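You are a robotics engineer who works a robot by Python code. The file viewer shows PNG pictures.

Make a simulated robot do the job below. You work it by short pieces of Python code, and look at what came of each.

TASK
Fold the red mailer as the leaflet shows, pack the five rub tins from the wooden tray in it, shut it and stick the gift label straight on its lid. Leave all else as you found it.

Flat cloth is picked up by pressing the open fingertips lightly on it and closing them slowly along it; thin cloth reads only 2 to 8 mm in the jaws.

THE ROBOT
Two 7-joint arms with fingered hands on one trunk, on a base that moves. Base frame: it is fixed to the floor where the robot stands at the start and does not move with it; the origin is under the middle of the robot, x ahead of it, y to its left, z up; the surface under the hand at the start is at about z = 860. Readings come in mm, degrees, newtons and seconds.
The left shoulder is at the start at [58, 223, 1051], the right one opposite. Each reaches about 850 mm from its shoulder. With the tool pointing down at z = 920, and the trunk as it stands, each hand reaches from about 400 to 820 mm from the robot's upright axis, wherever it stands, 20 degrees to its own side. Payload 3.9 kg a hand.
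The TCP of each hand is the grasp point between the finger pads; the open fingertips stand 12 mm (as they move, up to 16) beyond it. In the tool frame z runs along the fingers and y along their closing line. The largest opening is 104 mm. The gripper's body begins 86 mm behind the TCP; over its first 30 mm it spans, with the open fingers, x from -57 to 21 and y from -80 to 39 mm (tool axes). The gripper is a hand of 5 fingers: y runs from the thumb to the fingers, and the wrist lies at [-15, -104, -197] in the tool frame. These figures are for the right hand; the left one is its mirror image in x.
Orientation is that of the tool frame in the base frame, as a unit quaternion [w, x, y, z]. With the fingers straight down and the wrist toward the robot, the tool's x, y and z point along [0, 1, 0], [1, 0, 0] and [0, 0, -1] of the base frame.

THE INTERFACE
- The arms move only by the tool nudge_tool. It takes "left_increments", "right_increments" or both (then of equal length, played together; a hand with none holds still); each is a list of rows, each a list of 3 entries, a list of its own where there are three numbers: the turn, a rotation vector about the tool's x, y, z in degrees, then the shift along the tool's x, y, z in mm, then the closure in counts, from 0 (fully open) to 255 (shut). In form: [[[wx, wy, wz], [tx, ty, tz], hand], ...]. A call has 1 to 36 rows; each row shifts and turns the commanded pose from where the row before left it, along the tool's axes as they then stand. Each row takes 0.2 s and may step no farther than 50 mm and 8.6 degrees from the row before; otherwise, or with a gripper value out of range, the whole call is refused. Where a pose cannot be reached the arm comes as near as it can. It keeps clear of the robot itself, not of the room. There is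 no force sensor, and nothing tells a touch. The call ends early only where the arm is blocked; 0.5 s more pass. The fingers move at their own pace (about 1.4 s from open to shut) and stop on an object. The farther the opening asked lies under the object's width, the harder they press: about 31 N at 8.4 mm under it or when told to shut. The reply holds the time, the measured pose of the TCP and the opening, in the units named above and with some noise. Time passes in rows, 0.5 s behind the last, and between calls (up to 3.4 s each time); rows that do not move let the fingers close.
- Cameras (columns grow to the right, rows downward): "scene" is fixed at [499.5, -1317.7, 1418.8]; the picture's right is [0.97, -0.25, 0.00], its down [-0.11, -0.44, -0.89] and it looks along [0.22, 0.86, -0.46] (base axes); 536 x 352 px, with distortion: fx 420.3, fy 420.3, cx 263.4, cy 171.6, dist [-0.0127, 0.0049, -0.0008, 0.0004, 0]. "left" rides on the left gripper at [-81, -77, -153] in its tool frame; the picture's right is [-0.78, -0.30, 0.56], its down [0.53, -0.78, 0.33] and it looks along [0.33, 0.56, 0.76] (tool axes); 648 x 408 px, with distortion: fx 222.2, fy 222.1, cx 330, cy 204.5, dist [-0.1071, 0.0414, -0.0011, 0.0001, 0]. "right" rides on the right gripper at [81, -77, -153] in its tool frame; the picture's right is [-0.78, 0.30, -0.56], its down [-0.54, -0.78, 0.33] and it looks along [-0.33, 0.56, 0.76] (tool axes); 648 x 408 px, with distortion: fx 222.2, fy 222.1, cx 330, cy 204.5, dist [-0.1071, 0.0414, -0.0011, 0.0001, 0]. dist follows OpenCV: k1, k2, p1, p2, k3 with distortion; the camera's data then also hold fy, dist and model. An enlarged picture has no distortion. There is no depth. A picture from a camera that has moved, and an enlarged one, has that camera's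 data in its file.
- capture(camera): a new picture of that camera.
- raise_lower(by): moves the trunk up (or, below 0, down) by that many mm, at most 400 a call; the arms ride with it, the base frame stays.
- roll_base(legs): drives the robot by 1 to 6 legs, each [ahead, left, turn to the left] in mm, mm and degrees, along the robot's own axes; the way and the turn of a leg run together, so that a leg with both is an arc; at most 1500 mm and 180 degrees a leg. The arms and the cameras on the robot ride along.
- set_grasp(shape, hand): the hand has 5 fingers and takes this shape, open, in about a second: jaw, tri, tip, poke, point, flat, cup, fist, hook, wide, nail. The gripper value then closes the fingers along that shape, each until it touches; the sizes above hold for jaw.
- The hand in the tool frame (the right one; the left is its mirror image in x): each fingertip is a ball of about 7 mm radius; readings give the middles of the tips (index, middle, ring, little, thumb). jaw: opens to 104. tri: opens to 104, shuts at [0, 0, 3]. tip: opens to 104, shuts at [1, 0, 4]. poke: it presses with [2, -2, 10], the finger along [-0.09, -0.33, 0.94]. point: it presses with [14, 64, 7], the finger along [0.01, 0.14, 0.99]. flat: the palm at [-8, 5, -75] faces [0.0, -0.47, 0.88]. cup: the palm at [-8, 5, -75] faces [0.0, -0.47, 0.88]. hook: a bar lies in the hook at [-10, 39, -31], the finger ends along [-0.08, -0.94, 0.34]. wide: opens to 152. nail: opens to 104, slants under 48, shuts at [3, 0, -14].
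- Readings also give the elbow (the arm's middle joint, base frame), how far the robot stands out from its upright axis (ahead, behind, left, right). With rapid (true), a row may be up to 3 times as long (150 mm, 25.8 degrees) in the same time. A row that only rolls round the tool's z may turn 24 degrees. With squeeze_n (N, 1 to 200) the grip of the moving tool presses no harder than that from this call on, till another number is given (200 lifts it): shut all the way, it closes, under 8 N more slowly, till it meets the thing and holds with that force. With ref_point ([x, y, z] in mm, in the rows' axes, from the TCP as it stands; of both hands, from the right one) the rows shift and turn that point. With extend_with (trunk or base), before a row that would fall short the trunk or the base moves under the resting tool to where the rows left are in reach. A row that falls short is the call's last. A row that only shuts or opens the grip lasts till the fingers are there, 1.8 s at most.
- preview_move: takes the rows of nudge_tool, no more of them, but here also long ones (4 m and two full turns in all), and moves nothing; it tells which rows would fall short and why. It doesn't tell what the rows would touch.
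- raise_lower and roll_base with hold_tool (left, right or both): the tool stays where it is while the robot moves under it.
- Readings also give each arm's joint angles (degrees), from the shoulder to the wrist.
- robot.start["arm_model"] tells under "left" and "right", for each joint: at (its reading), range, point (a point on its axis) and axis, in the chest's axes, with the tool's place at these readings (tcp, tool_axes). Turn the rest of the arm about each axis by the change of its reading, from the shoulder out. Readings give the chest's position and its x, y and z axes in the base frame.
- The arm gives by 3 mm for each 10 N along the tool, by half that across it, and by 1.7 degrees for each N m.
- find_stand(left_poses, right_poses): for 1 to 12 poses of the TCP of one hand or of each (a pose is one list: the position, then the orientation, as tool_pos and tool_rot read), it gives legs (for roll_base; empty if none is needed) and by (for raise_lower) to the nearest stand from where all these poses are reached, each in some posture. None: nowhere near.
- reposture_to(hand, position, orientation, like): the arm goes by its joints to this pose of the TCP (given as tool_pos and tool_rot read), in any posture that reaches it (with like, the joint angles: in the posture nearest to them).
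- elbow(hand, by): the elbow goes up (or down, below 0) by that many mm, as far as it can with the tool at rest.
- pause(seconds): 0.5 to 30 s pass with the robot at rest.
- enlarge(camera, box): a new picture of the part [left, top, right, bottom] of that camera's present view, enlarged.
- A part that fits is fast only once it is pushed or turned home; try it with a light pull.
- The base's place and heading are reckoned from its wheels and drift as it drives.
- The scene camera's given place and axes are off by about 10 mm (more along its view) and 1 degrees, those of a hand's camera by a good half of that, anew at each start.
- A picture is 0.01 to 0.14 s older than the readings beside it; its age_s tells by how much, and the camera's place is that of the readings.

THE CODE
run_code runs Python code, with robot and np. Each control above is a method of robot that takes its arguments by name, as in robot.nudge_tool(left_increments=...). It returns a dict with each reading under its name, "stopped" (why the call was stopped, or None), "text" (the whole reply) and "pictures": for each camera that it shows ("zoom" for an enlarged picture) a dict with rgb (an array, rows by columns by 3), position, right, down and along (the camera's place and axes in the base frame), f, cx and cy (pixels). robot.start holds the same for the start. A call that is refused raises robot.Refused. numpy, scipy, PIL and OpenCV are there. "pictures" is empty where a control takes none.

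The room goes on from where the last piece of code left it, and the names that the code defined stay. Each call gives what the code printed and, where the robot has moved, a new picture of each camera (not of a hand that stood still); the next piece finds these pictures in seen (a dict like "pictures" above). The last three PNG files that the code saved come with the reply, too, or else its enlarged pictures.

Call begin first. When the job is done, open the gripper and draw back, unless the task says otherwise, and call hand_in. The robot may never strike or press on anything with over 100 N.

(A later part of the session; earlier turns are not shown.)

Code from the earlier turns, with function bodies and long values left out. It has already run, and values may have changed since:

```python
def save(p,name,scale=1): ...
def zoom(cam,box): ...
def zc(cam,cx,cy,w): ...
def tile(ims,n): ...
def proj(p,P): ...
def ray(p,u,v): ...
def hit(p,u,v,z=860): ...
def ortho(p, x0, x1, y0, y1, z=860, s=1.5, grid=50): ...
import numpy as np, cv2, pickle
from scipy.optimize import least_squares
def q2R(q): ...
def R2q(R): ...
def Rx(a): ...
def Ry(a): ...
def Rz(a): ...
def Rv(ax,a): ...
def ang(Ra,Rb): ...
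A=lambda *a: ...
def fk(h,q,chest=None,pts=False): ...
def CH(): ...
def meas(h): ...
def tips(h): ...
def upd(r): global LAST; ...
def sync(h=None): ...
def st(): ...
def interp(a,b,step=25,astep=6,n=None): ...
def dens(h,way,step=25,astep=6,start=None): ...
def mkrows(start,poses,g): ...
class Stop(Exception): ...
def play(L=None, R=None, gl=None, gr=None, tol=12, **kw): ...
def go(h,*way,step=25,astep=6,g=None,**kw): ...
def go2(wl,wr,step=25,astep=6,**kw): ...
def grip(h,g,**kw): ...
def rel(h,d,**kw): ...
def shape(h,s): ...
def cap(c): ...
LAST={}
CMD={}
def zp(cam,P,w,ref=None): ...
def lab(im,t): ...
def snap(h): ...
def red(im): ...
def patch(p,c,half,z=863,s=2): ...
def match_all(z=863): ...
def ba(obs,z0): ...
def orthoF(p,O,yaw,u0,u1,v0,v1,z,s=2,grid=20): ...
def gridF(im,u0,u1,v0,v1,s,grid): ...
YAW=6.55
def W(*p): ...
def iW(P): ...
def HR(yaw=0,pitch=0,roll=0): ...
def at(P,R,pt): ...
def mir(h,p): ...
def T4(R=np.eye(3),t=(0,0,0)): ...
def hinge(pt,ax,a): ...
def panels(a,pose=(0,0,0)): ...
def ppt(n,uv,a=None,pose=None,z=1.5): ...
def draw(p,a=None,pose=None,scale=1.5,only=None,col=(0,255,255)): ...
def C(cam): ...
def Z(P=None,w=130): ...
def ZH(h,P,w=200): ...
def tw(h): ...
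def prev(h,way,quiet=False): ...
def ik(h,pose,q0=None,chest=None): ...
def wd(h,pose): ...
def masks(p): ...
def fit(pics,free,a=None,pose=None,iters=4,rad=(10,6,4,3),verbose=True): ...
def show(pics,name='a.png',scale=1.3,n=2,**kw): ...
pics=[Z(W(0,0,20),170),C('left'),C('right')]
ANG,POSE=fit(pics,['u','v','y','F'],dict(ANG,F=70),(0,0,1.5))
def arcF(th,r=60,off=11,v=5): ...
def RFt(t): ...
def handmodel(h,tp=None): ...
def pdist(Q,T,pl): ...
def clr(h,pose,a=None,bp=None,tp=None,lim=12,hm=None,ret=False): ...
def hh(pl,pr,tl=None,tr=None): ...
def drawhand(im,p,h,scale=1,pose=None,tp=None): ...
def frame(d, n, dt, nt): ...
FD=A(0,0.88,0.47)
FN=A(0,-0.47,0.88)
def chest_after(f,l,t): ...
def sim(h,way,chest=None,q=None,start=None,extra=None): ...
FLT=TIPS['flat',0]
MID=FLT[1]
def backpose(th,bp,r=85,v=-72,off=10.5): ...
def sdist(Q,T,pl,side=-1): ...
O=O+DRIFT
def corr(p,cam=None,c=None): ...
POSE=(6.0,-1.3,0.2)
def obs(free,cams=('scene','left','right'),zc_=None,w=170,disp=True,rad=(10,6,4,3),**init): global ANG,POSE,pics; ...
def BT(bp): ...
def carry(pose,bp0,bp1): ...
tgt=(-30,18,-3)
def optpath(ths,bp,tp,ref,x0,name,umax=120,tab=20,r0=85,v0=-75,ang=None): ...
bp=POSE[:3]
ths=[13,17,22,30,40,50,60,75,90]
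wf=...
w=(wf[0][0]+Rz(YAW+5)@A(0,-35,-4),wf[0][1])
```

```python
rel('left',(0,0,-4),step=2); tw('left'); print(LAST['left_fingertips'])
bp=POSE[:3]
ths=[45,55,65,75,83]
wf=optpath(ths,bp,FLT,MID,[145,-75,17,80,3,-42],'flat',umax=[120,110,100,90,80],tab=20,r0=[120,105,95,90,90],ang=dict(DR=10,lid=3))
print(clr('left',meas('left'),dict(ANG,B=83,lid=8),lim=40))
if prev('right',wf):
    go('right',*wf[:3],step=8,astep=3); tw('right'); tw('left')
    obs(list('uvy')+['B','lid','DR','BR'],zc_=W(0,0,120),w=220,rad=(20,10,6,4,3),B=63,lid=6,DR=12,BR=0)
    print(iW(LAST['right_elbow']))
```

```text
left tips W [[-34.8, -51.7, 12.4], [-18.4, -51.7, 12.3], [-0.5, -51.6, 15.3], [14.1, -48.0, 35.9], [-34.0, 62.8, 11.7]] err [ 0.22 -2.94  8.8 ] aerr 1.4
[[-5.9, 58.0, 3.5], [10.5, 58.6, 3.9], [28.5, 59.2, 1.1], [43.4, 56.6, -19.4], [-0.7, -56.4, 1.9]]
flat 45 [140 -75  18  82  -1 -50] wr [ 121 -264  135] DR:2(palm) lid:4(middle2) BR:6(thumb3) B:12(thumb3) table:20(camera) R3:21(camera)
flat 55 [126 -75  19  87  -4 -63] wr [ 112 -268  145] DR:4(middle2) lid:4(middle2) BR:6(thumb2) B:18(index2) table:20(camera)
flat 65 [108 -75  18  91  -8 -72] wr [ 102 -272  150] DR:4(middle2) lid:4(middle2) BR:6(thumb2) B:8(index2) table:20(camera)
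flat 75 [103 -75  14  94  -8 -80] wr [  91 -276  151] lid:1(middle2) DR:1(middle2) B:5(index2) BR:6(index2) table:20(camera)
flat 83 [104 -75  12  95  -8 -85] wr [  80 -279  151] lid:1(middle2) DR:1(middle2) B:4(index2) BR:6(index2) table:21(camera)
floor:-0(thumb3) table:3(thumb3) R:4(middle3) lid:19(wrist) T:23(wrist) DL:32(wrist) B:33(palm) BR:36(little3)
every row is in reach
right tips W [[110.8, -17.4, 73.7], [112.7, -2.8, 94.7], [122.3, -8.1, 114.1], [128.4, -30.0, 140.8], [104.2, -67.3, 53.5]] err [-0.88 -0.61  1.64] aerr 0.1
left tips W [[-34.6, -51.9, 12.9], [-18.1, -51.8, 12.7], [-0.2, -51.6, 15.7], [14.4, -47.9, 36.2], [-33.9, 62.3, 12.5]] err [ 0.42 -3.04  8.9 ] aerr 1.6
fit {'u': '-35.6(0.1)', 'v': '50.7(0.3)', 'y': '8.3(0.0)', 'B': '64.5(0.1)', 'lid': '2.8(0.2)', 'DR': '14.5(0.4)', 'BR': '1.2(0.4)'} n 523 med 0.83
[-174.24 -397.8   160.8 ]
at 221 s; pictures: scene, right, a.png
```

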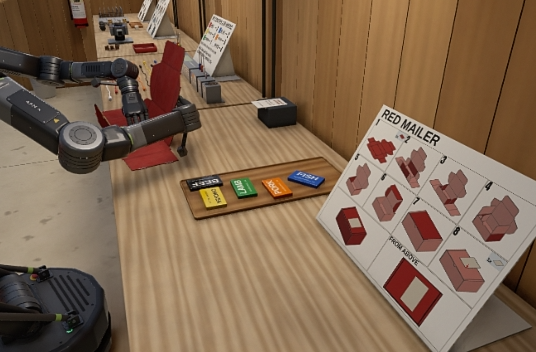

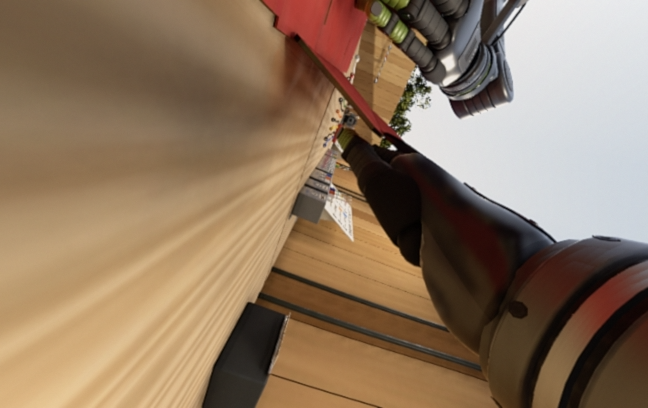

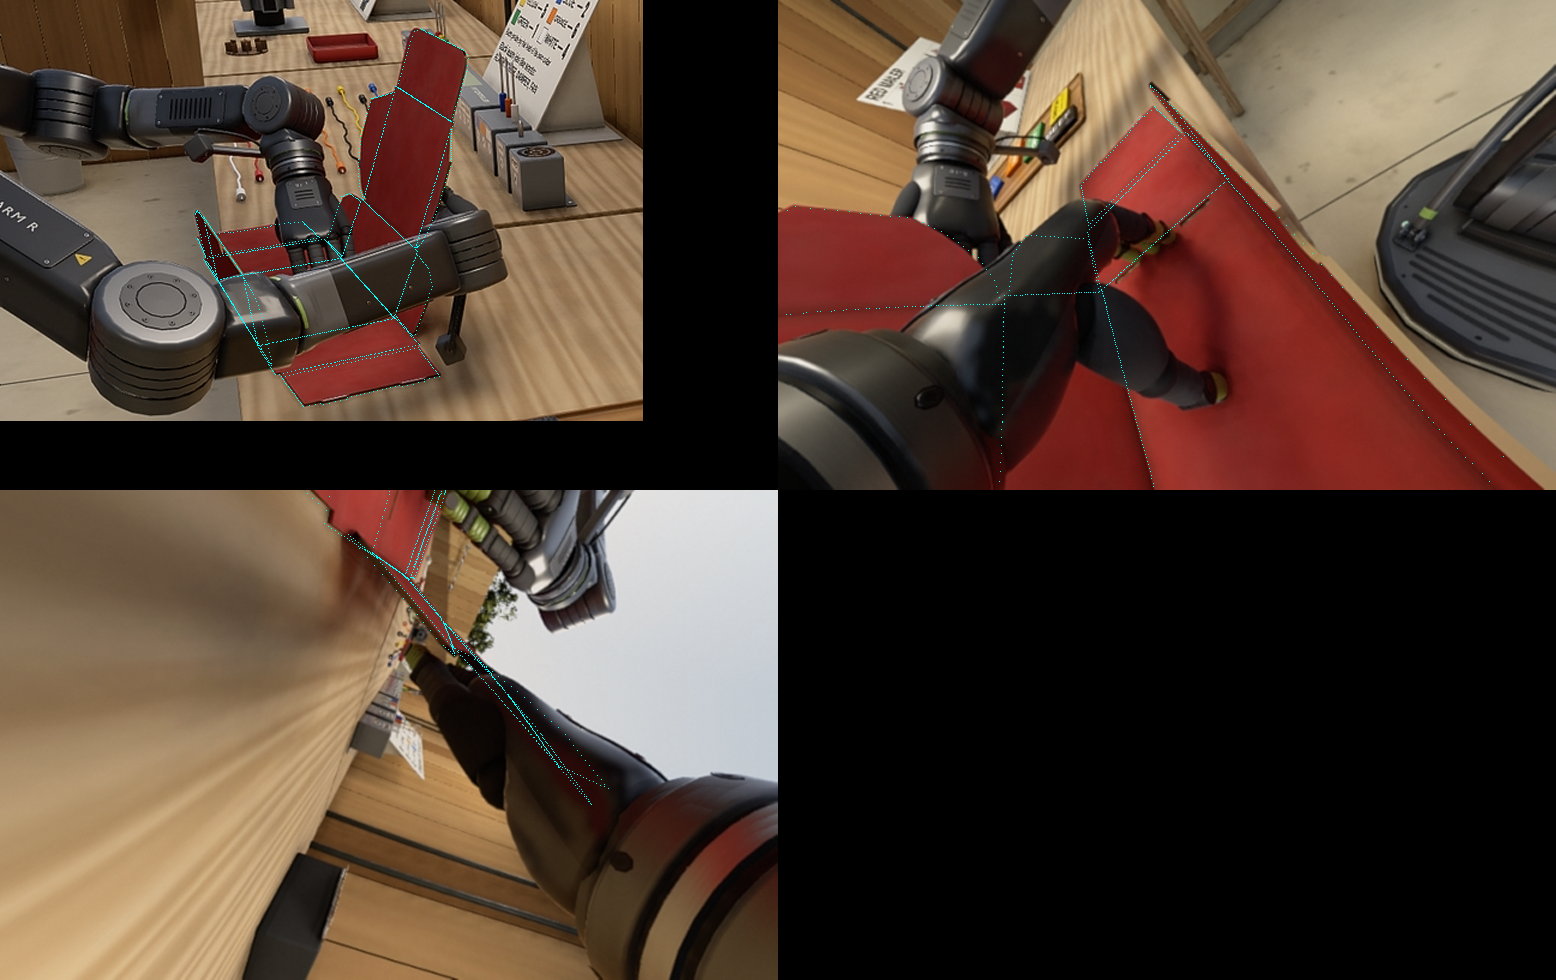

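```python
bp=POSE[:3]
ths=[75,83,88]
wf2=optpath(ths,bp,FLT,MID,[103,-75,14,94,-8,-80],'flat',umax=[90,85,80],tab=20,r0=90,ang=dict(DR=12,lid=2))
print(clr('left',meas('left'),dict(ANG,B=88,lid=4),lim=30))
if prev('right',wf2):
    go('right',*wf2,step=8,astep=3); tw('right'); tw('left'); st()
    obs(list('uvy')+['B','lid','DR'],zc_=W(0,0,120),w=220,rad=(20,10,6,4,3),B=87,lid=4,DR=12,BR=0,disp=False)
    a=draw(pics[0],scale=1.2)
    go('right',wf2[0],wf[2],wf[1],(wf[0][0]+Rz(YAW)@A(0,-3,-3),wf[0][1]),step=10,astep=4)
    obs(list('uvy')+['B','lid','DR'],zc_=W(0,0,120),w=220,rad=(20,10,6,4,3),B=50,lid=0,DR=8,BR=0)
    save(a,'b.png')
```

```text
flat 75 [ 97 -75  16  94 -10 -82] wr [  91 -276  151] DR:2(little3) lid:2(little3) BR:6(index1) B:6(index2) table:20(camera)
flat 83 [ 96 -75  13  96 -13 -88] wr [  85 -276  161] lid:2(middle2) DR:2(middle2) B:5(index2) BR:6(index2)
flat 88 [ 93 -75  12  97 -14 -94] wr [  80 -277  163] lid:1(middle2) DR:2(middle2) B:6(index2) BR:6(index2)
floor:0(thumb3) table:3(thumb3) R:5(middle3) lid:9(wrist) T:14(wrist) DL:23(wrist) B:26(palm)
every row is in reach
right tips W [[75.6, -25.4, 78.3], [64.8, -11.5, 96.6], [69.1, -13.8, 119.1], [68.1, -33.1, 147.7], [84.9, -75.7, 60.5]] err [-1.18 -1.18  1.17] aerr 0.4
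left tips W [[-35.0, -52.2, 12.5], [-18.6, -52.2, 12.2], [-0.6, -52.1, 15.2], [13.9, -48.4, 35.8], [-32.7, 61.7, 12.7]] err [ 0.12 -3.44  8.7 ] aerr 1.4
left pos [413.4  91.1 872.7] err [ 0.12 -3.44  8.7 ] aerr 1.4 w 93.3 jaw q [67, 1, -70, 67, 89, -71, -52]
right pos [605.   32.7 969. ] err [-1.18 -1.18  1.17] aerr 0.4 w 0.0 flat q [32, 50, -22, 82, 124, -55, -172]
fit {'u': '-36.2(0.1)', 'v': '50.0(0.2)', 'y': '8.4(0.0)', 'B': '90.5(0.2)', 'lid': '2.3(0.2)', 'DR': '8.1(0.3)'} n 579 med 0.78
fit {'u': '-35.4(0.1)', 'v': '50.9(0.2)', 'y': '8.2(0.0)', 'B': '52.0(0.1)', 'lid': '-0.3(0.2)', 'DR': '7.9(0.3)'} n 571 med 0.72
at 230 s; pictures: scene, right, a.png, b.png
```

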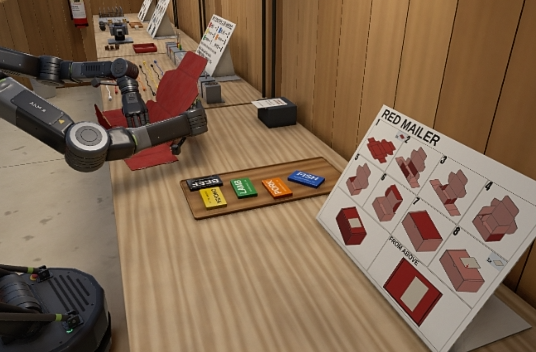

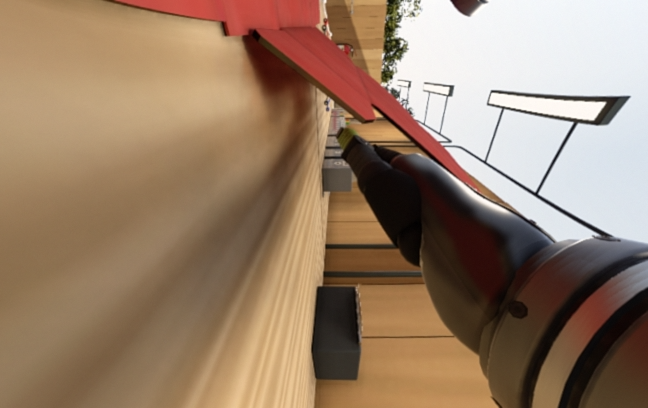

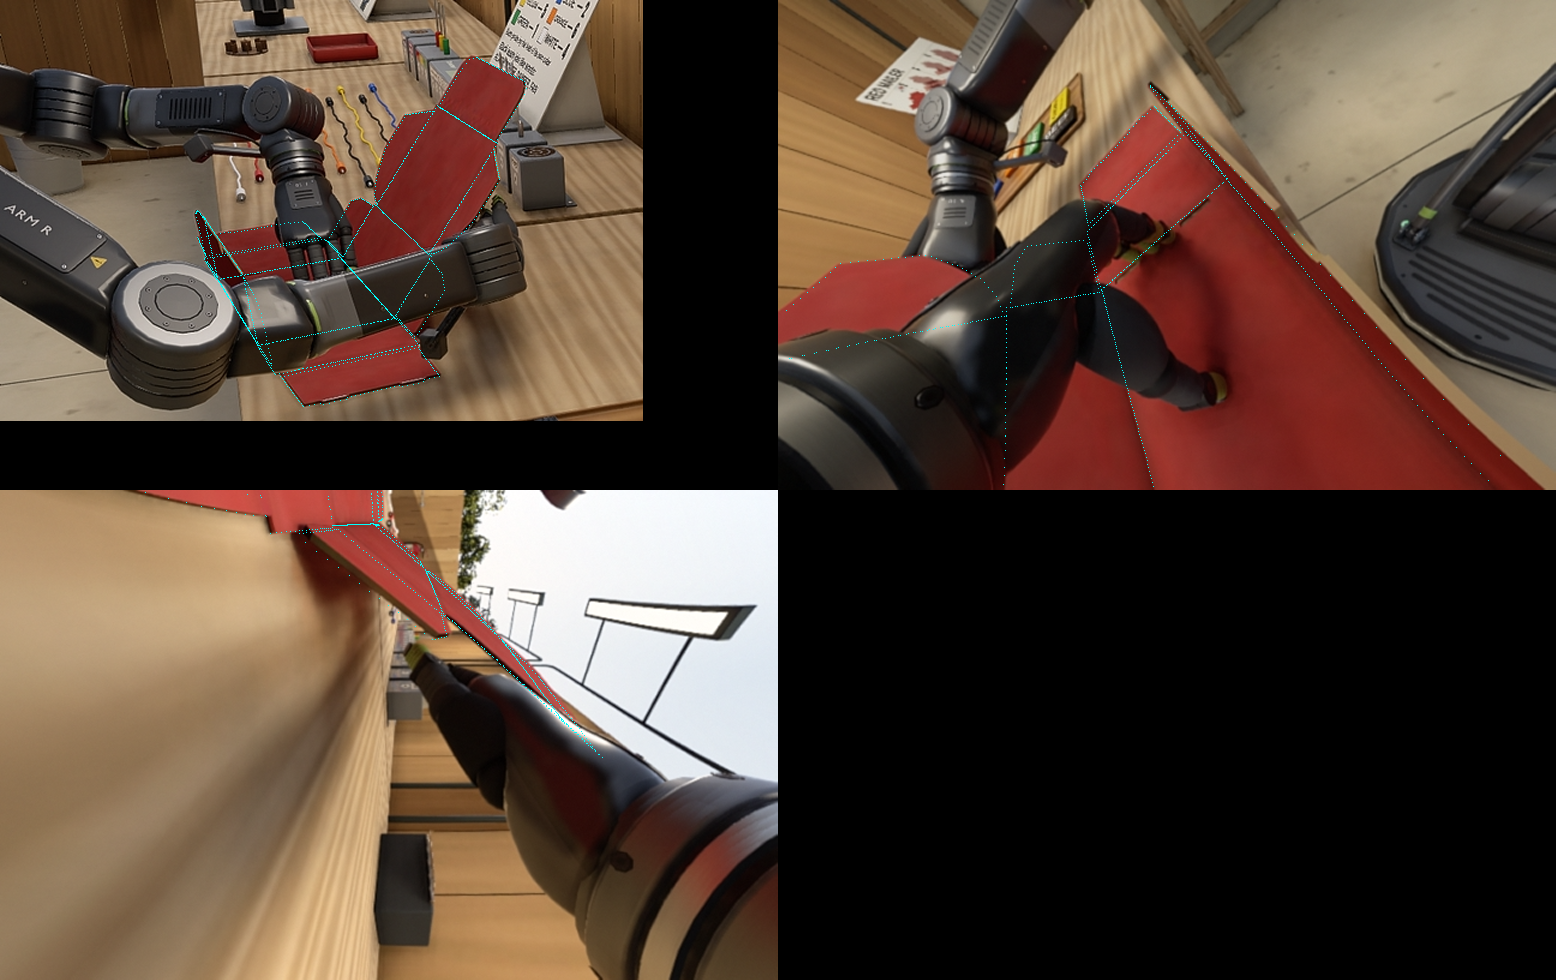

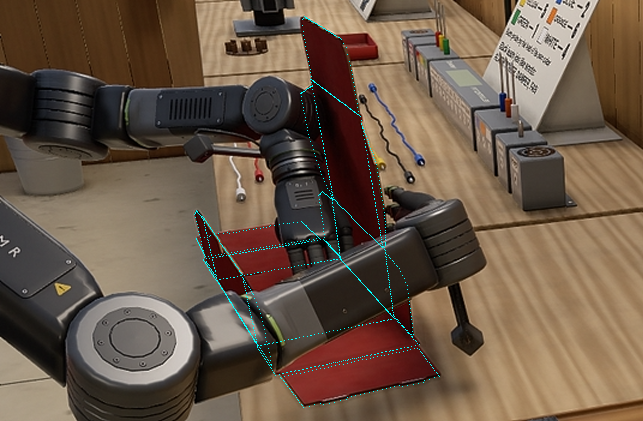

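```python
rel('left',(0,0,20),step=5); rel('left',(0,0,110),step=20)
go('left',(W(-120,70,150),HR(-40,-5)))
shape('left','flat'); play(L=[CMD['left']]*5); print(LAST['left_fingertips'])
FLL=np.array(LAST['left_fingertips'])
obs(list('uvy')+['B','F','p','z'],zc_=W(0,0,120),w=220,rad=(10,6,4,3))
```

```text
[[-11.0, 93.1, -19.8], [9.8, 106.3, -19.4], [32.8, 98.3, -24.4], [54.5, 73.0, -33.5], [-40.3, 56.2, -46.2]]
fit {'u': '-36.0(0.1)', 'v': '53.0(0.2)', 'y': '8.4(0.0)', 'B': '51.4(0.1)', 'F': '89.1(0.3)', 'p': '-0.6(0.1)', 'z': '-1.0(0.1)'} n 771 med 1.01
at 240 s; pictures: scene, left, a.png
```

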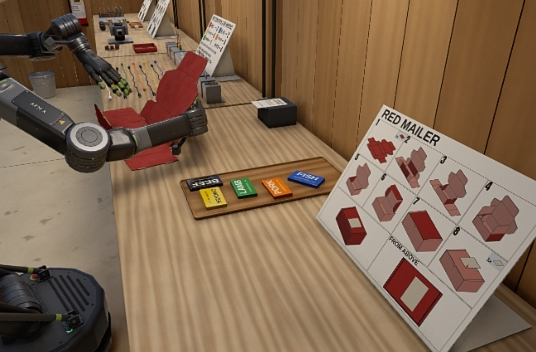

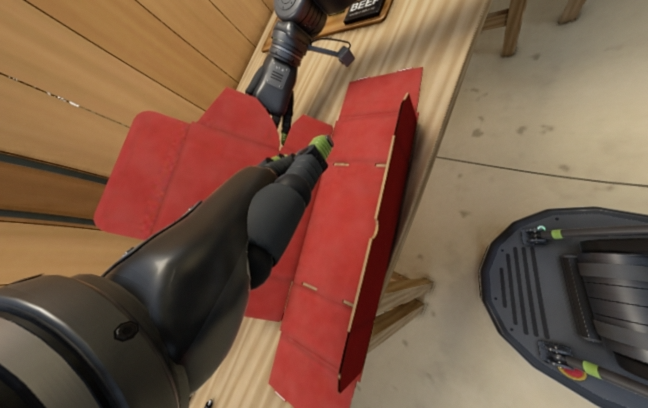

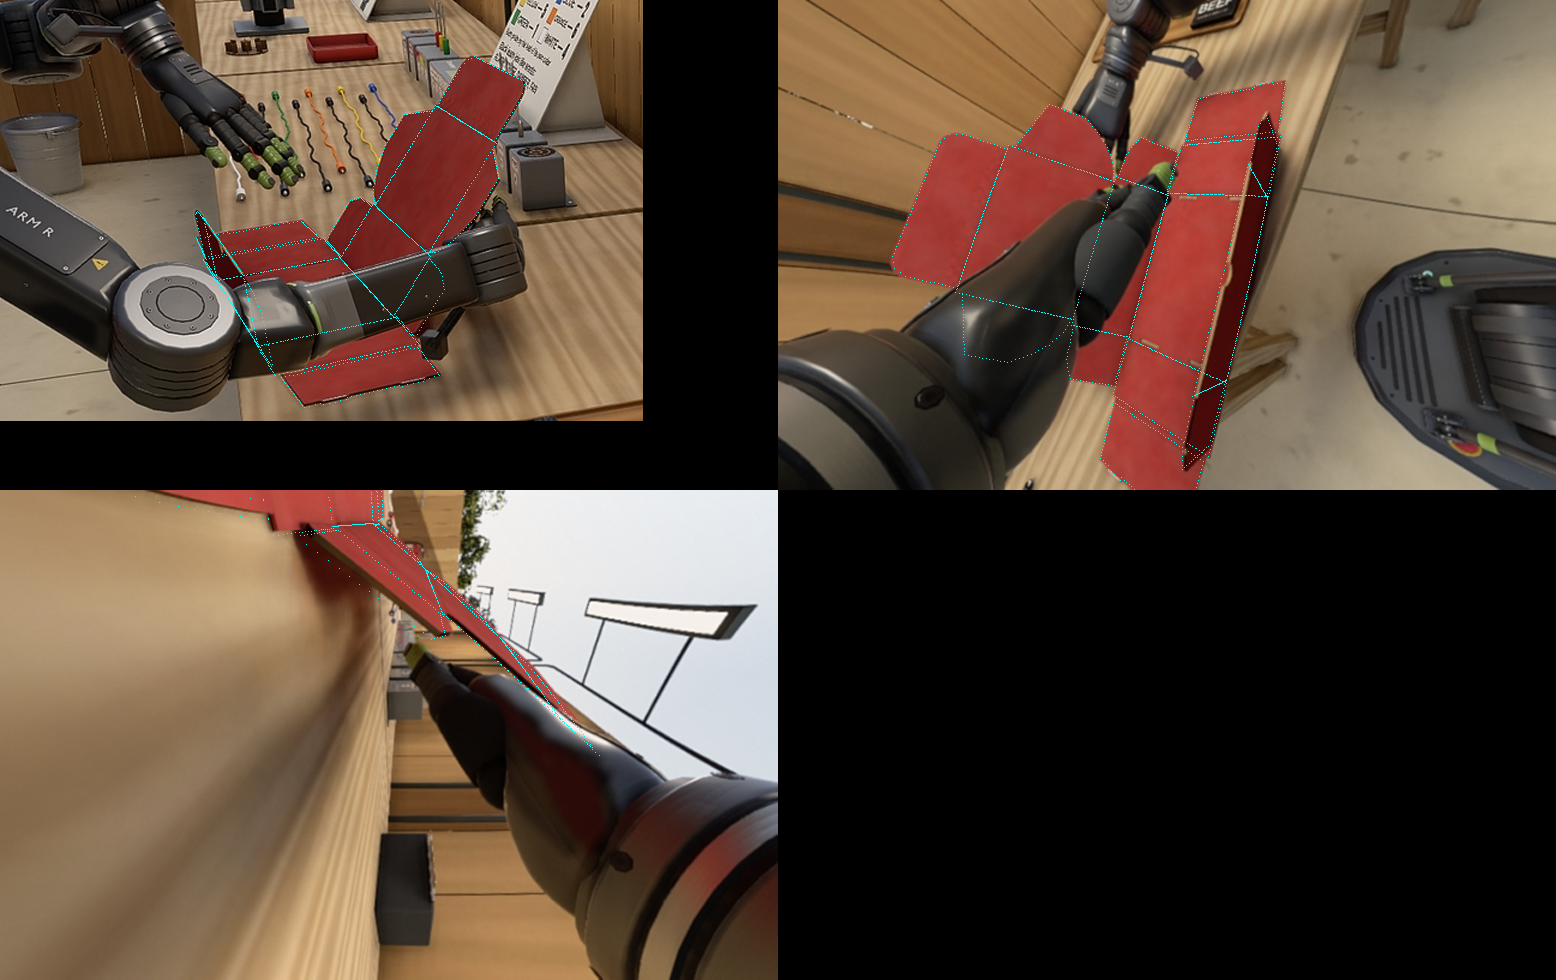

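```python
POSE=(-35.7,51.5,8.3); ANG.update(F=88,B=52); bp=POSE
src=open('/dev/null').read()
def optpath(ths,bp,tp,ref,x0,name,umax=120,tab=20,r0=85,v0=-75,ang=None,rmin=-200):
    hm=handmodel('right',tp); P,rr,nm=hm; out=[]; xp=np.array(x0,float); X=[]
    tipm=np.array([n[-1] in '23' and not n.startswith('thumb') for n in nm])
    for k,th in enumerate(ths):
        g=lambda z: z[k] if hasattr(z,'__len__') else z
        aa=dict(ANG,B=th,**(ang or {})); PN=panels(aa,bp); Tb=PN['B'][0]
        def pose(x):
            r,v,off,yaw,el,rl=x
            d=Rz(yaw)@A(np.cos(np.radians(el)),0,np.sin(np.radians(el)))
            R=Rz(bp[2])@frame(d,Rv(d,rl)@A(0,0,-1),FD,FN)
            return at(Tb[:3,:3]@A(77+r,v,1.5-off)+Tb[:3,3],R,ref)
        def f(x):
            ps=pose(x); Q=ps[0]+P@ps[1].T; D={n:sdist(Q,*PN[n])-rr for n in('BR','DR')}
            dw=sdist(Q,Tb,np.array([[77,-110,0],[160,-110,0],[310,-102,0],[310,102,0],[77,110,0.]]))-rr; w=iW(Q)
            wr=iW(ps[0]+ps[1]@A(-15,-104,-197))
            return np.concatenate([[dw[tipm].min()*3,min(dw[~tipm].min()-4,0)*2,min(D['BR'].min()-6,0)*2,min(D['DR'].min()-1,0),min((w[:,2]-rr).min()-g(tab),0)*2,max(wr[0]-g(umax),0)*0.15,min(wr[2]-90,0)*0.2,(x[0]-g(r0))*0.25,(x[1]-g(v0))*0.5,(x[2]-11)*0.1,min(x[5]-rmin,0)],(x-xp)*[.02,.02,0,.08,.08,.08]])
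        s=least_squares(f,xp,jac=lambda x:np.stack([(f(x+e*.5)-f(x-e*.5)) for e in np.eye(6)],1),max_nfev=60); xp=s.x; out.append(pose(xp)); X.append(xp)
        print(name,th,np.round(xp).astype(int),'wr',np.round(iW(out[-1][0]+out[-1][1]@A(-15,-104,-197))).astype(int),clr('right',out[-1],aa,bp,hm=hm,lim=22))
    return out
ths=[52,62,72,82,92,102,112,122,132]
wr_=optpath(ths,bp,FLT,MID,[100,-70,16,96,-6,-62],'flat',umax=[135,130,120,110,100,95,90,85,80],tab=15,r0=[100,97,95,95,95,95,95,95,95],v0=-68,ang=dict(DR=7,lid=1),rmin=-78)
sim('right',wr_)
LREF=(FLL[1]+FLL[2])/2
def lfront(ph,r=68,v=-55,off=10.5,bp_=None):
    b=bp if bp_ is None else bp_
    return at(ppt('F',(-77-r,v),dict(ANG,F=ph),b,z=1.5-off),HR(b[2]-27,18-(ph-88)*0.2),LREF)
phs=[86,94,102,110,116,118,118,117,116]
wl_=[lfront(p) for p in phs]
sim('left',[(lfront(70)[0]+A(0,0,50),lfront(70)[1]),lfront(70)]+wl_,extra=lambda k,w:(clr('left',w,dict(ANG,B=ths[max(k-2,0)],F=phs[max(k-2,0)]),lim=30),hh(w,wr_[max(k-2,0)])))
```

```text
flat 52 [100 -68  20  94  -9 -61] wr [ 137 -260  141] DR:1(palm) lid:2(little3) BR:8(index1) B:9(index2) table:15(camera)
flat 62 [ 97 -68  17  98  -9 -71] wr [ 131 -263  145] DR:1(little3) lid:1(little3) B:8(index2) BR:8(index1) table:16(camera)
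flat 72 [ 95 -69  13 100  -9 -79] wr [ 123 -268  146] lid:1(little3) DR:2(little3) B:6(index2) BR:7(index2) table:15(camera)
flat 82 [ 98 -69  10 103 -14 -78] wr [ 116 -263  178] lid:0(middle2) DR:3(middle2) B:4(index2) BR:6(index2)
flat 92 [ 95 -68  10 105 -23 -78] wr [ 102 -247  219] lid:0(middle3) DR:3(index2) B:4(index3) BR:6(thumb3)
flat 102 [ 95 -68  10 108 -25 -78] wr [  95 -243  227] lid:0(middle3) B:4(index3) DR:4(index2) BR:6(thumb3)
flat 112 [ 95 -68  10 111 -26 -78] wr [  89 -240  229] lid:0(middle3) B:2(index3) DR:5(index2) BR:6(thumb3)
flat 122 [ 95 -68  10 113 -28 -78] wr [  81 -235  230] lid:0(middle3) B:0(index3) DR:5(index3) BR:6(thumb3)
flat 132 [ 95 -68  11 115 -30 -78] wr [  72 -232  227] B:0(index3) lid:1(index3) DR:5(index3) BR:6(thumb3)
[  47   43  -35   61  120  -60 -145] e 0.0 wd 564 elb [-149 -357  151] 
[  44   44  -31   64  122  -61 -154] e 0.0 wd 557 elb [-156 -362  147] 
[  42   44  -28   66  124  -63 -163] e 0.0 wd 550 elb [-163 -367  141] 
[  43   47  -30   72  121  -64 -158] e 0.0 wd 533 elb [-162 -381  154] 
[  47   51  -34   80  114  -64 -152] e 0.0 wd 509 elb [-159 -394  174] 
[  47   52  -35   82  114  -65 -152] e 0.0 wd 501 elb [-160 -398  177] 
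[  46   53  -35   84  114  -67 -152] e 0.0 wd 494 elb [-162 -402  178] 
[  46   54  -36   87  113  -67 -153] e 0.0 wd 486 elb [-165 -405  179] 
[  45   55  -36   89  113  -67 -153] e 0.0 wd 478 elb [-169 -410  179] 
[ 52  14 -95 140  -5 -94  69] e 0.0 wd 252 elb [-346  344  107] ('F:29(ring3)', (248, 'middle3', 'thumb3'))
[  48   18 -100  135  -13  -86   72] e 0.0 wd 279 elb [-368  355   94] ('F:18(ring3)', (238, 'middle3', 'thumb3'))
[ 51  17 -96 135  -4 -87  70] e 0.0 wd 281 elb [-354  355  107] ('F:-0(ring3)', (222, 'middle3', 'thumb3'))
[ 53  16 -94 134   1 -87  69] e 0.0 wd 285 elb [-347  355  113] ('F:-0(ring3)', (204, 'middle3', 'index2'))
[ 54  16 -92 133   5 -86  68] e 0.0 wd 291 elb [-342  355  119] ('F:0(ring3)', (180, 'middle3', 'index3'))
[ 55  16 -90 131   8 -86  67] e 0.0 wd 298 elb [-337  355  124] ('F:0(ring3)', (155, 'middle3', 'index3'))
[ 56  16 -89 130  11 -85  66] e 0.0 wd 304 elb [-333  355  128] ('F:1(ring3)', (132, 'ring3', 'middle3'))
[ 56  15 -89 129  12 -85  66] e 0.0 wd 306 elb [-332  355  129] ('F:1(ring3)', (114, 'ring3', 'middle3'))
[ 56  15 -89 129  12 -85  66] e 0.0 wd 306 elb [-332  355  129] ('F:1(ring3)', (98, 'ring3', 'middle3'))
[ 56  15 -89 130  11 -85  66] e 0.0 wd 305 elb [-333  355  129] ('F:1(ring3)', (83, 'ring3', 'middle3'))
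[ 56  16 -89 130  11 -85  66] e 0.0 wd 304 elb [-333  355  128] ('F:1(ring3)', (69, 'middle3', 'middle3'))
at 240 s; pictures: none, as the robot has not moved
```

```python
def pair(wl,wr,step=8,astep=3,**kw):
    L=[];R=[];cl,cr=CMD['left'],CMD['right']
    for a,b in zip(wl,wr):
        n=max(len(interp(cl,a,step,astep)),len(interp(cr,b,step,astep)))
        L+=interp(cl,a,n=n);R+=interp(cr,b,n=n);cl,cr=a,b
    return play(L=L,R=R,**kw)
l70=lfront(70)
w=[(l70[0]+A(0,0,90),l70[1]),l70,wl_[0]]
if prev('left',w):
    go('left',*w,step=18); tw('left')
    pair(wl_[:5],wr_[:5]); tw('left'); tw('right')
    obs(list('uvyzp')+['B','F','lid'],zc_=W(0,0,120),w=220,rad=(20,10,6,4,3),B=92,F=116)
```

```text
every row is in reach
left tips W [[-138.7, -43.3, 63.9], [-120.0, -27.7, 67.9], [-121.3, -3.0, 70.2], [-139.7, 26.2, 70.8], [-189.2, -57.1, 77.1]] err [-1.52  1.17  0.07] aerr 0.3
left tips W [[-105.1, -39.9, 63.0], [-85.0, -23.0, 65.6], [-87.4, 0.5, 65.4], [-103.4, 30.1, 72.7], [-153.3, -54.2, 81.3]] err [-1.38 -0.81  0.04] aerr 0.6
right tips W [[65.0, -22.7, 82.4], [56.7, -5.6, 98.3], [63.9, -2.0, 121.0], [69.6, -14.6, 154.0], [73.8, -75.3, 75.7]] err [-0.33 -1.23  1.72] aerr 0.3
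fit {'u': '-28.2(0.2)', 'v': '55.8(0.2)', 'y': '6.7(0.0)', 'z': '4.5(0.1)', 'p': '-3.5(0.1)', 'B': '93.4(0.2)', 'F': '113.0(0.2)', 'lid': '2.9(0.3)'} n 583 med 0.83
at 248 s; pictures: scene, right, left, a.png
```

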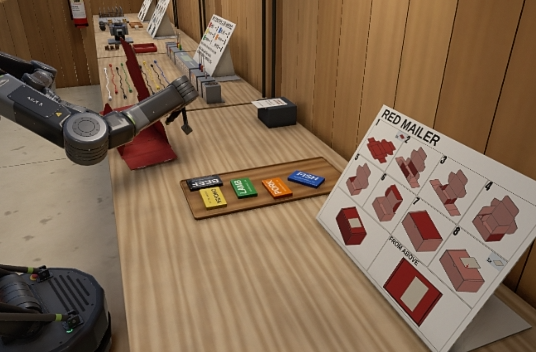

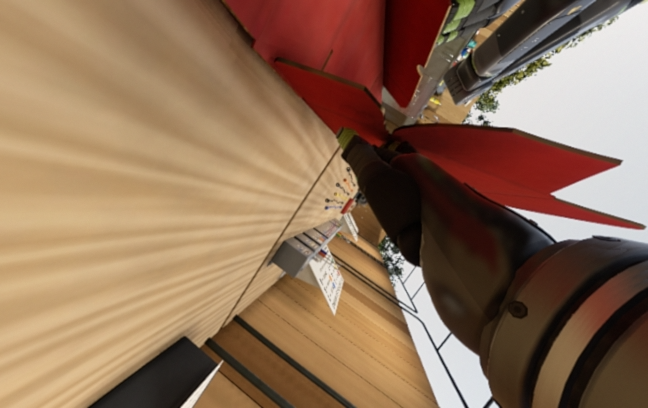

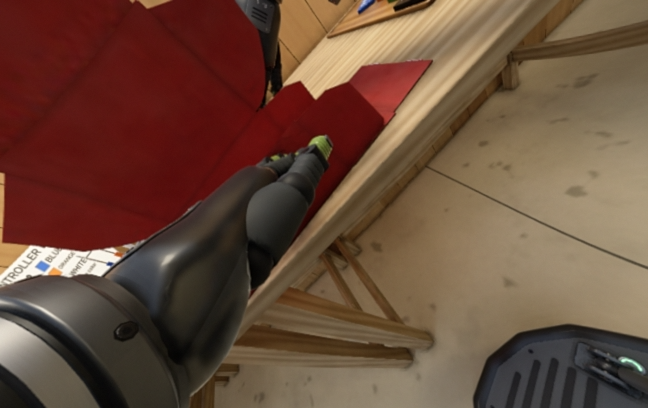

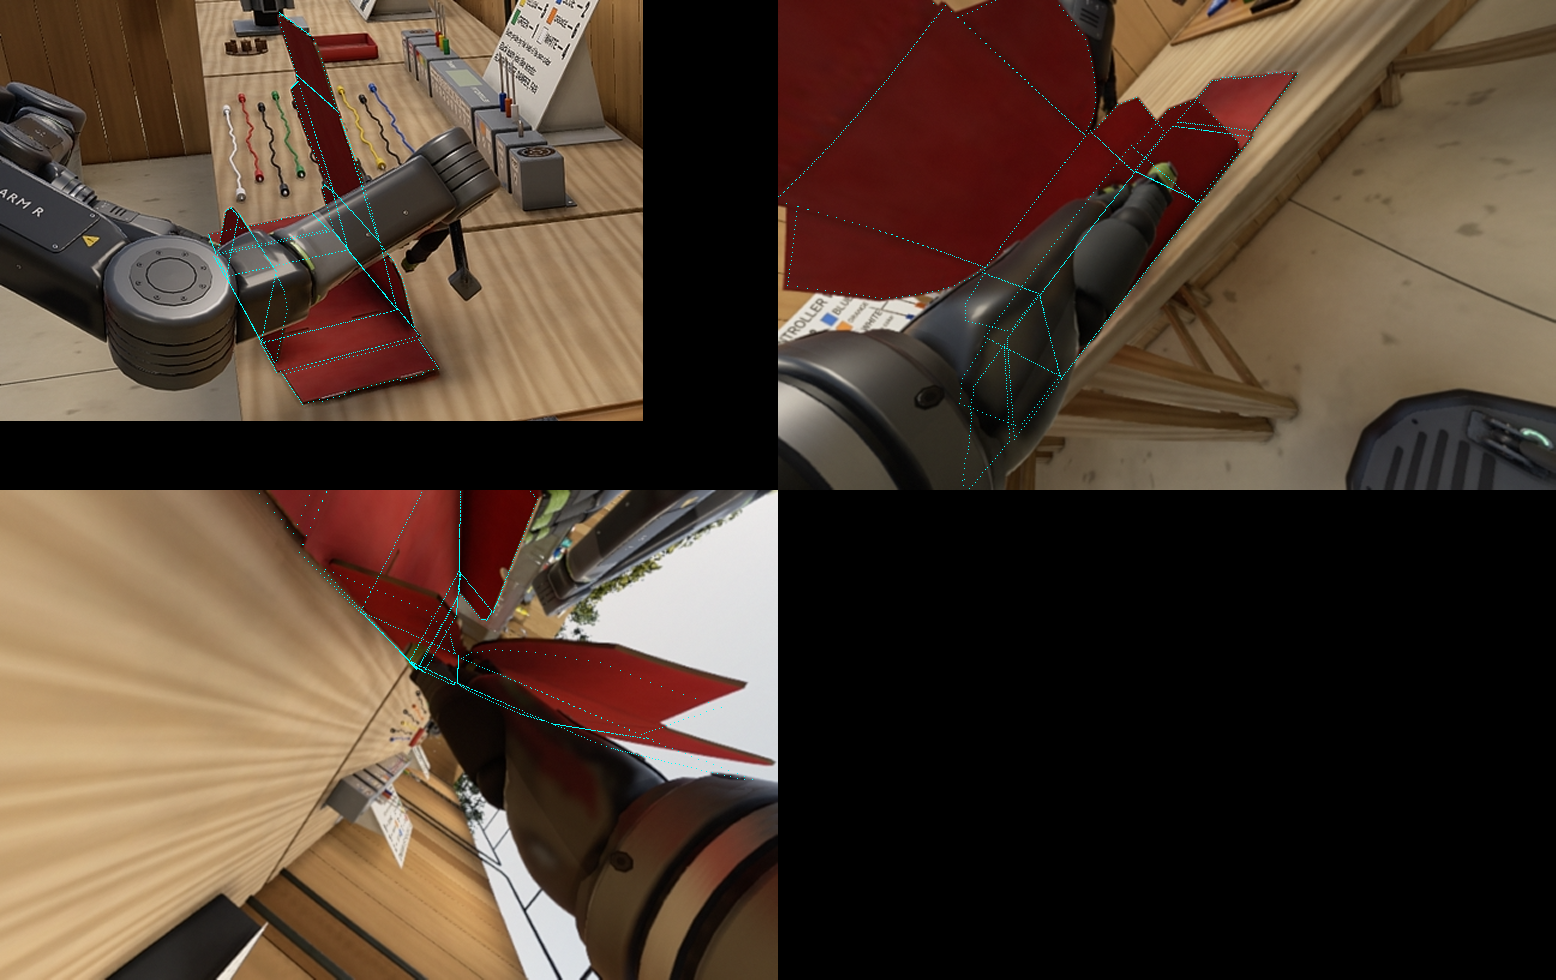

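```python
obs(list('uvyzpr')+['B','F','lid','BR','DR'],zc_=W(0,0,120),w=220,rad=(20,10,6,4,3),BR=15,DR=15)
print(clr('right',meas('right'),lim=20))
```

```text
fit {'u': '-28.0(0.2)', 'v': '55.3(0.2)', 'y': '6.4(0.0)', 'z': '5.3(0.1)', 'p': '-4.1(0.1)', 'r': '-0.0(0.0)', 'B': '95.0(0.2)', 'F': '113.6(0.2)', 'lid': '3.2(0.3)', 'BR': '1.1(0.4)', 'DR': '10.3(0.4)'} n 629 med 0.92
lid:5(middle3) B:5(middle3) DR:9(middle2) BR:10(thumb3)
at 248 s; pictures: a.png
```

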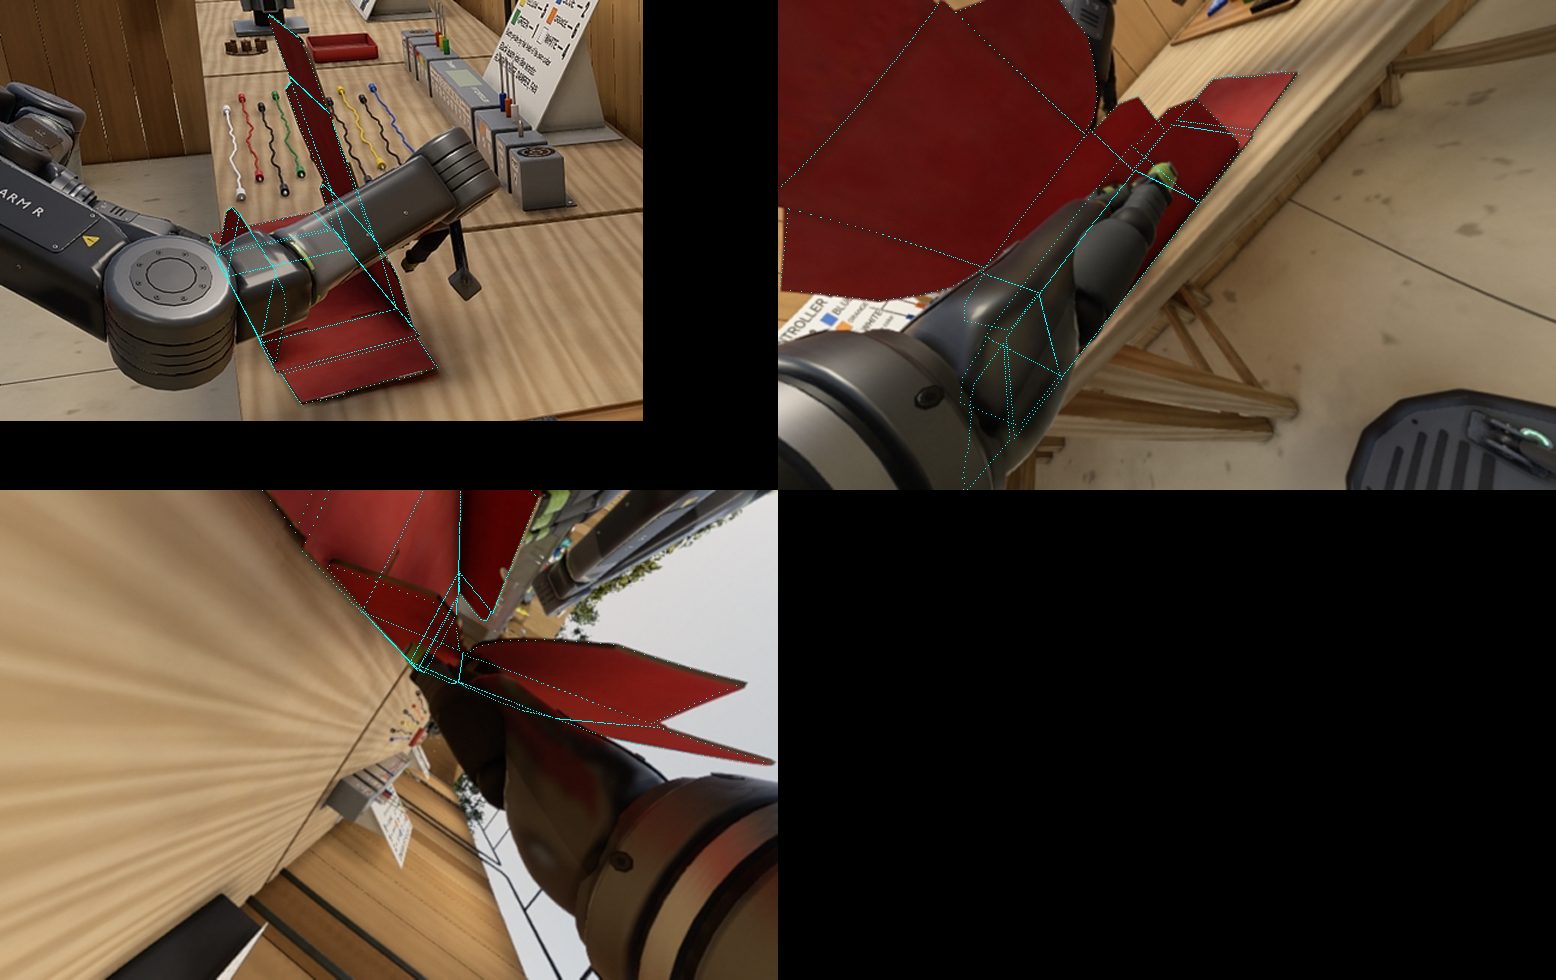

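```python
wl_=[lfront(p) for p in [86,94,102,110,116,120,121,120,119]]
pair(wl_[5:8],wr_[5:8]); tw('left'); tw('right')
obs(list('uvyzp')+['B','F','lid','DR'],zc_=W(-30,0,120),w=220,rad=(20,10,6,4,3),B=120,F=117,p=-2,z=3)
```

```text
left tips W [[-99.5, -39.1, 64.0], [-80.8, -22.5, 65.7], [-83.2, 1.6, 64.1], [-99.7, 30.4, 71.6], [-148.8, -53.3, 80.9]] err [-1.78 -0.6   0.58] aerr 0.4
right tips W [[17.1, -29.9, 76.8], [6.3, -12.2, 90.1], [14.3, -6.1, 111.6], [20.4, -15.4, 145.5], [35.7, -80.3, 72.2]] err [-0.62 -1.17  1.57] aerr 0.3
fit {'u': '-34.6(0.1)', 'v': '54.7(0.2)', 'y': '5.4(0.0)', 'z': '-0.6(0.1)', 'p': '-0.9(0.1)', 'B': '119.8(0.3)', 'F': '116.2(0.4)', 'lid': '3.2(0.4)', 'DR': '11.4(0.4)'} n 674 med 0.90
at 251 s; pictures: scene, right, left, a.png
```

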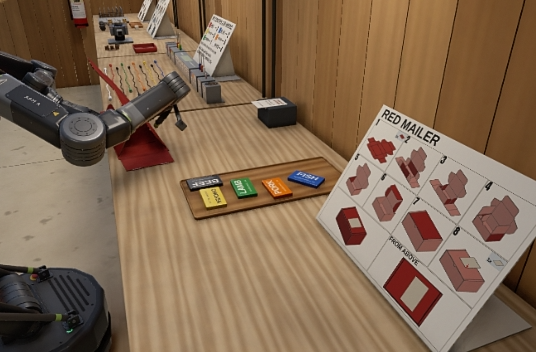

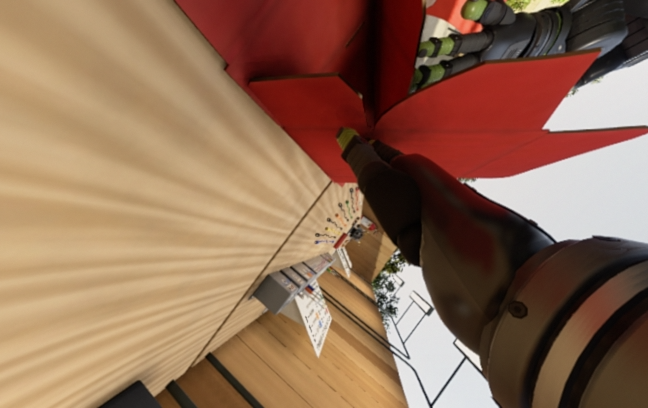

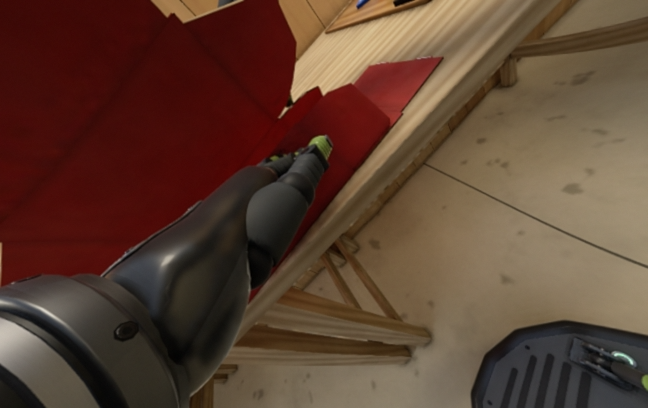

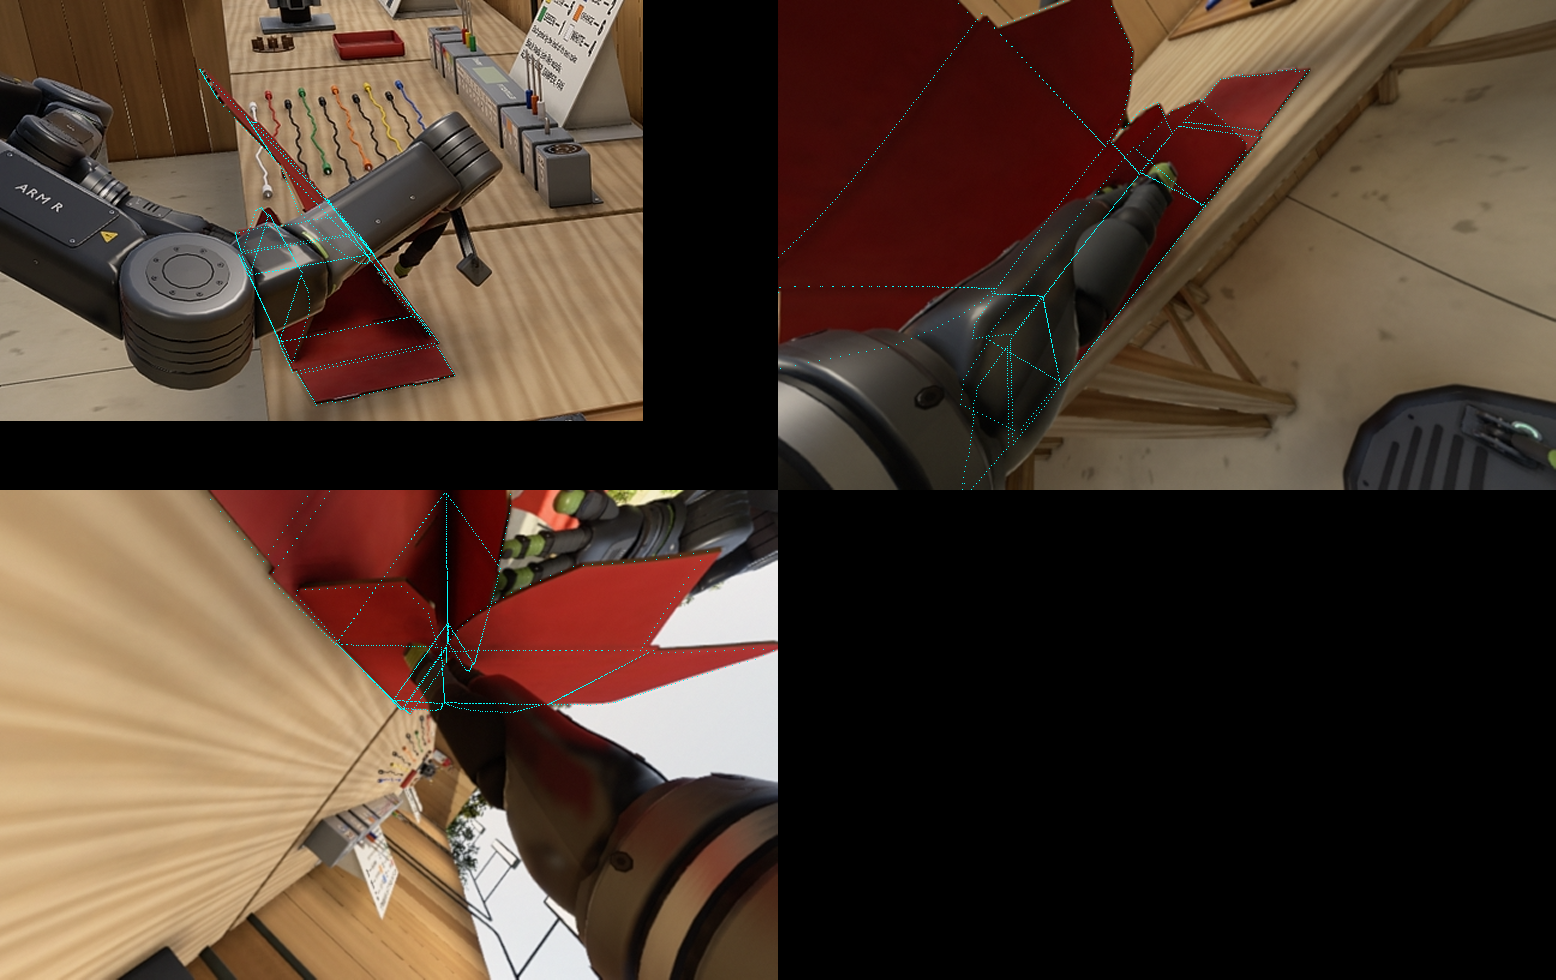

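```python
pair(wl_[8:],wr_[8:]); tw('right')
obs(list('uvy')+['B','F','lid','DR'],zc_=W(-30,0,120),w=220,rad=(20,10,6,4,3),B=130,F=116,p=0,z=0)
```

```text
right tips W [[-0.1, -33.0, 70.5], [-5.2, -12.5, 82.9], [0.2, -7.2, 104.7], [6.2, -15.7, 138.8], [23.9, -81.4, 66.9]] err [-1.3  -0.86  1.93] aerr 0.3
fit {'u': '-34.7(0.1)', 'v': '53.2(0.2)', 'y': '5.0(0.0)', 'B': '131.1(0.2)', 'F': '118.3(0.4)', 'lid': '2.8(0.3)', 'DR': '7.0(0.4)'} n 634 med 0.55
at 252 s; pictures: scene, right, a.png
```

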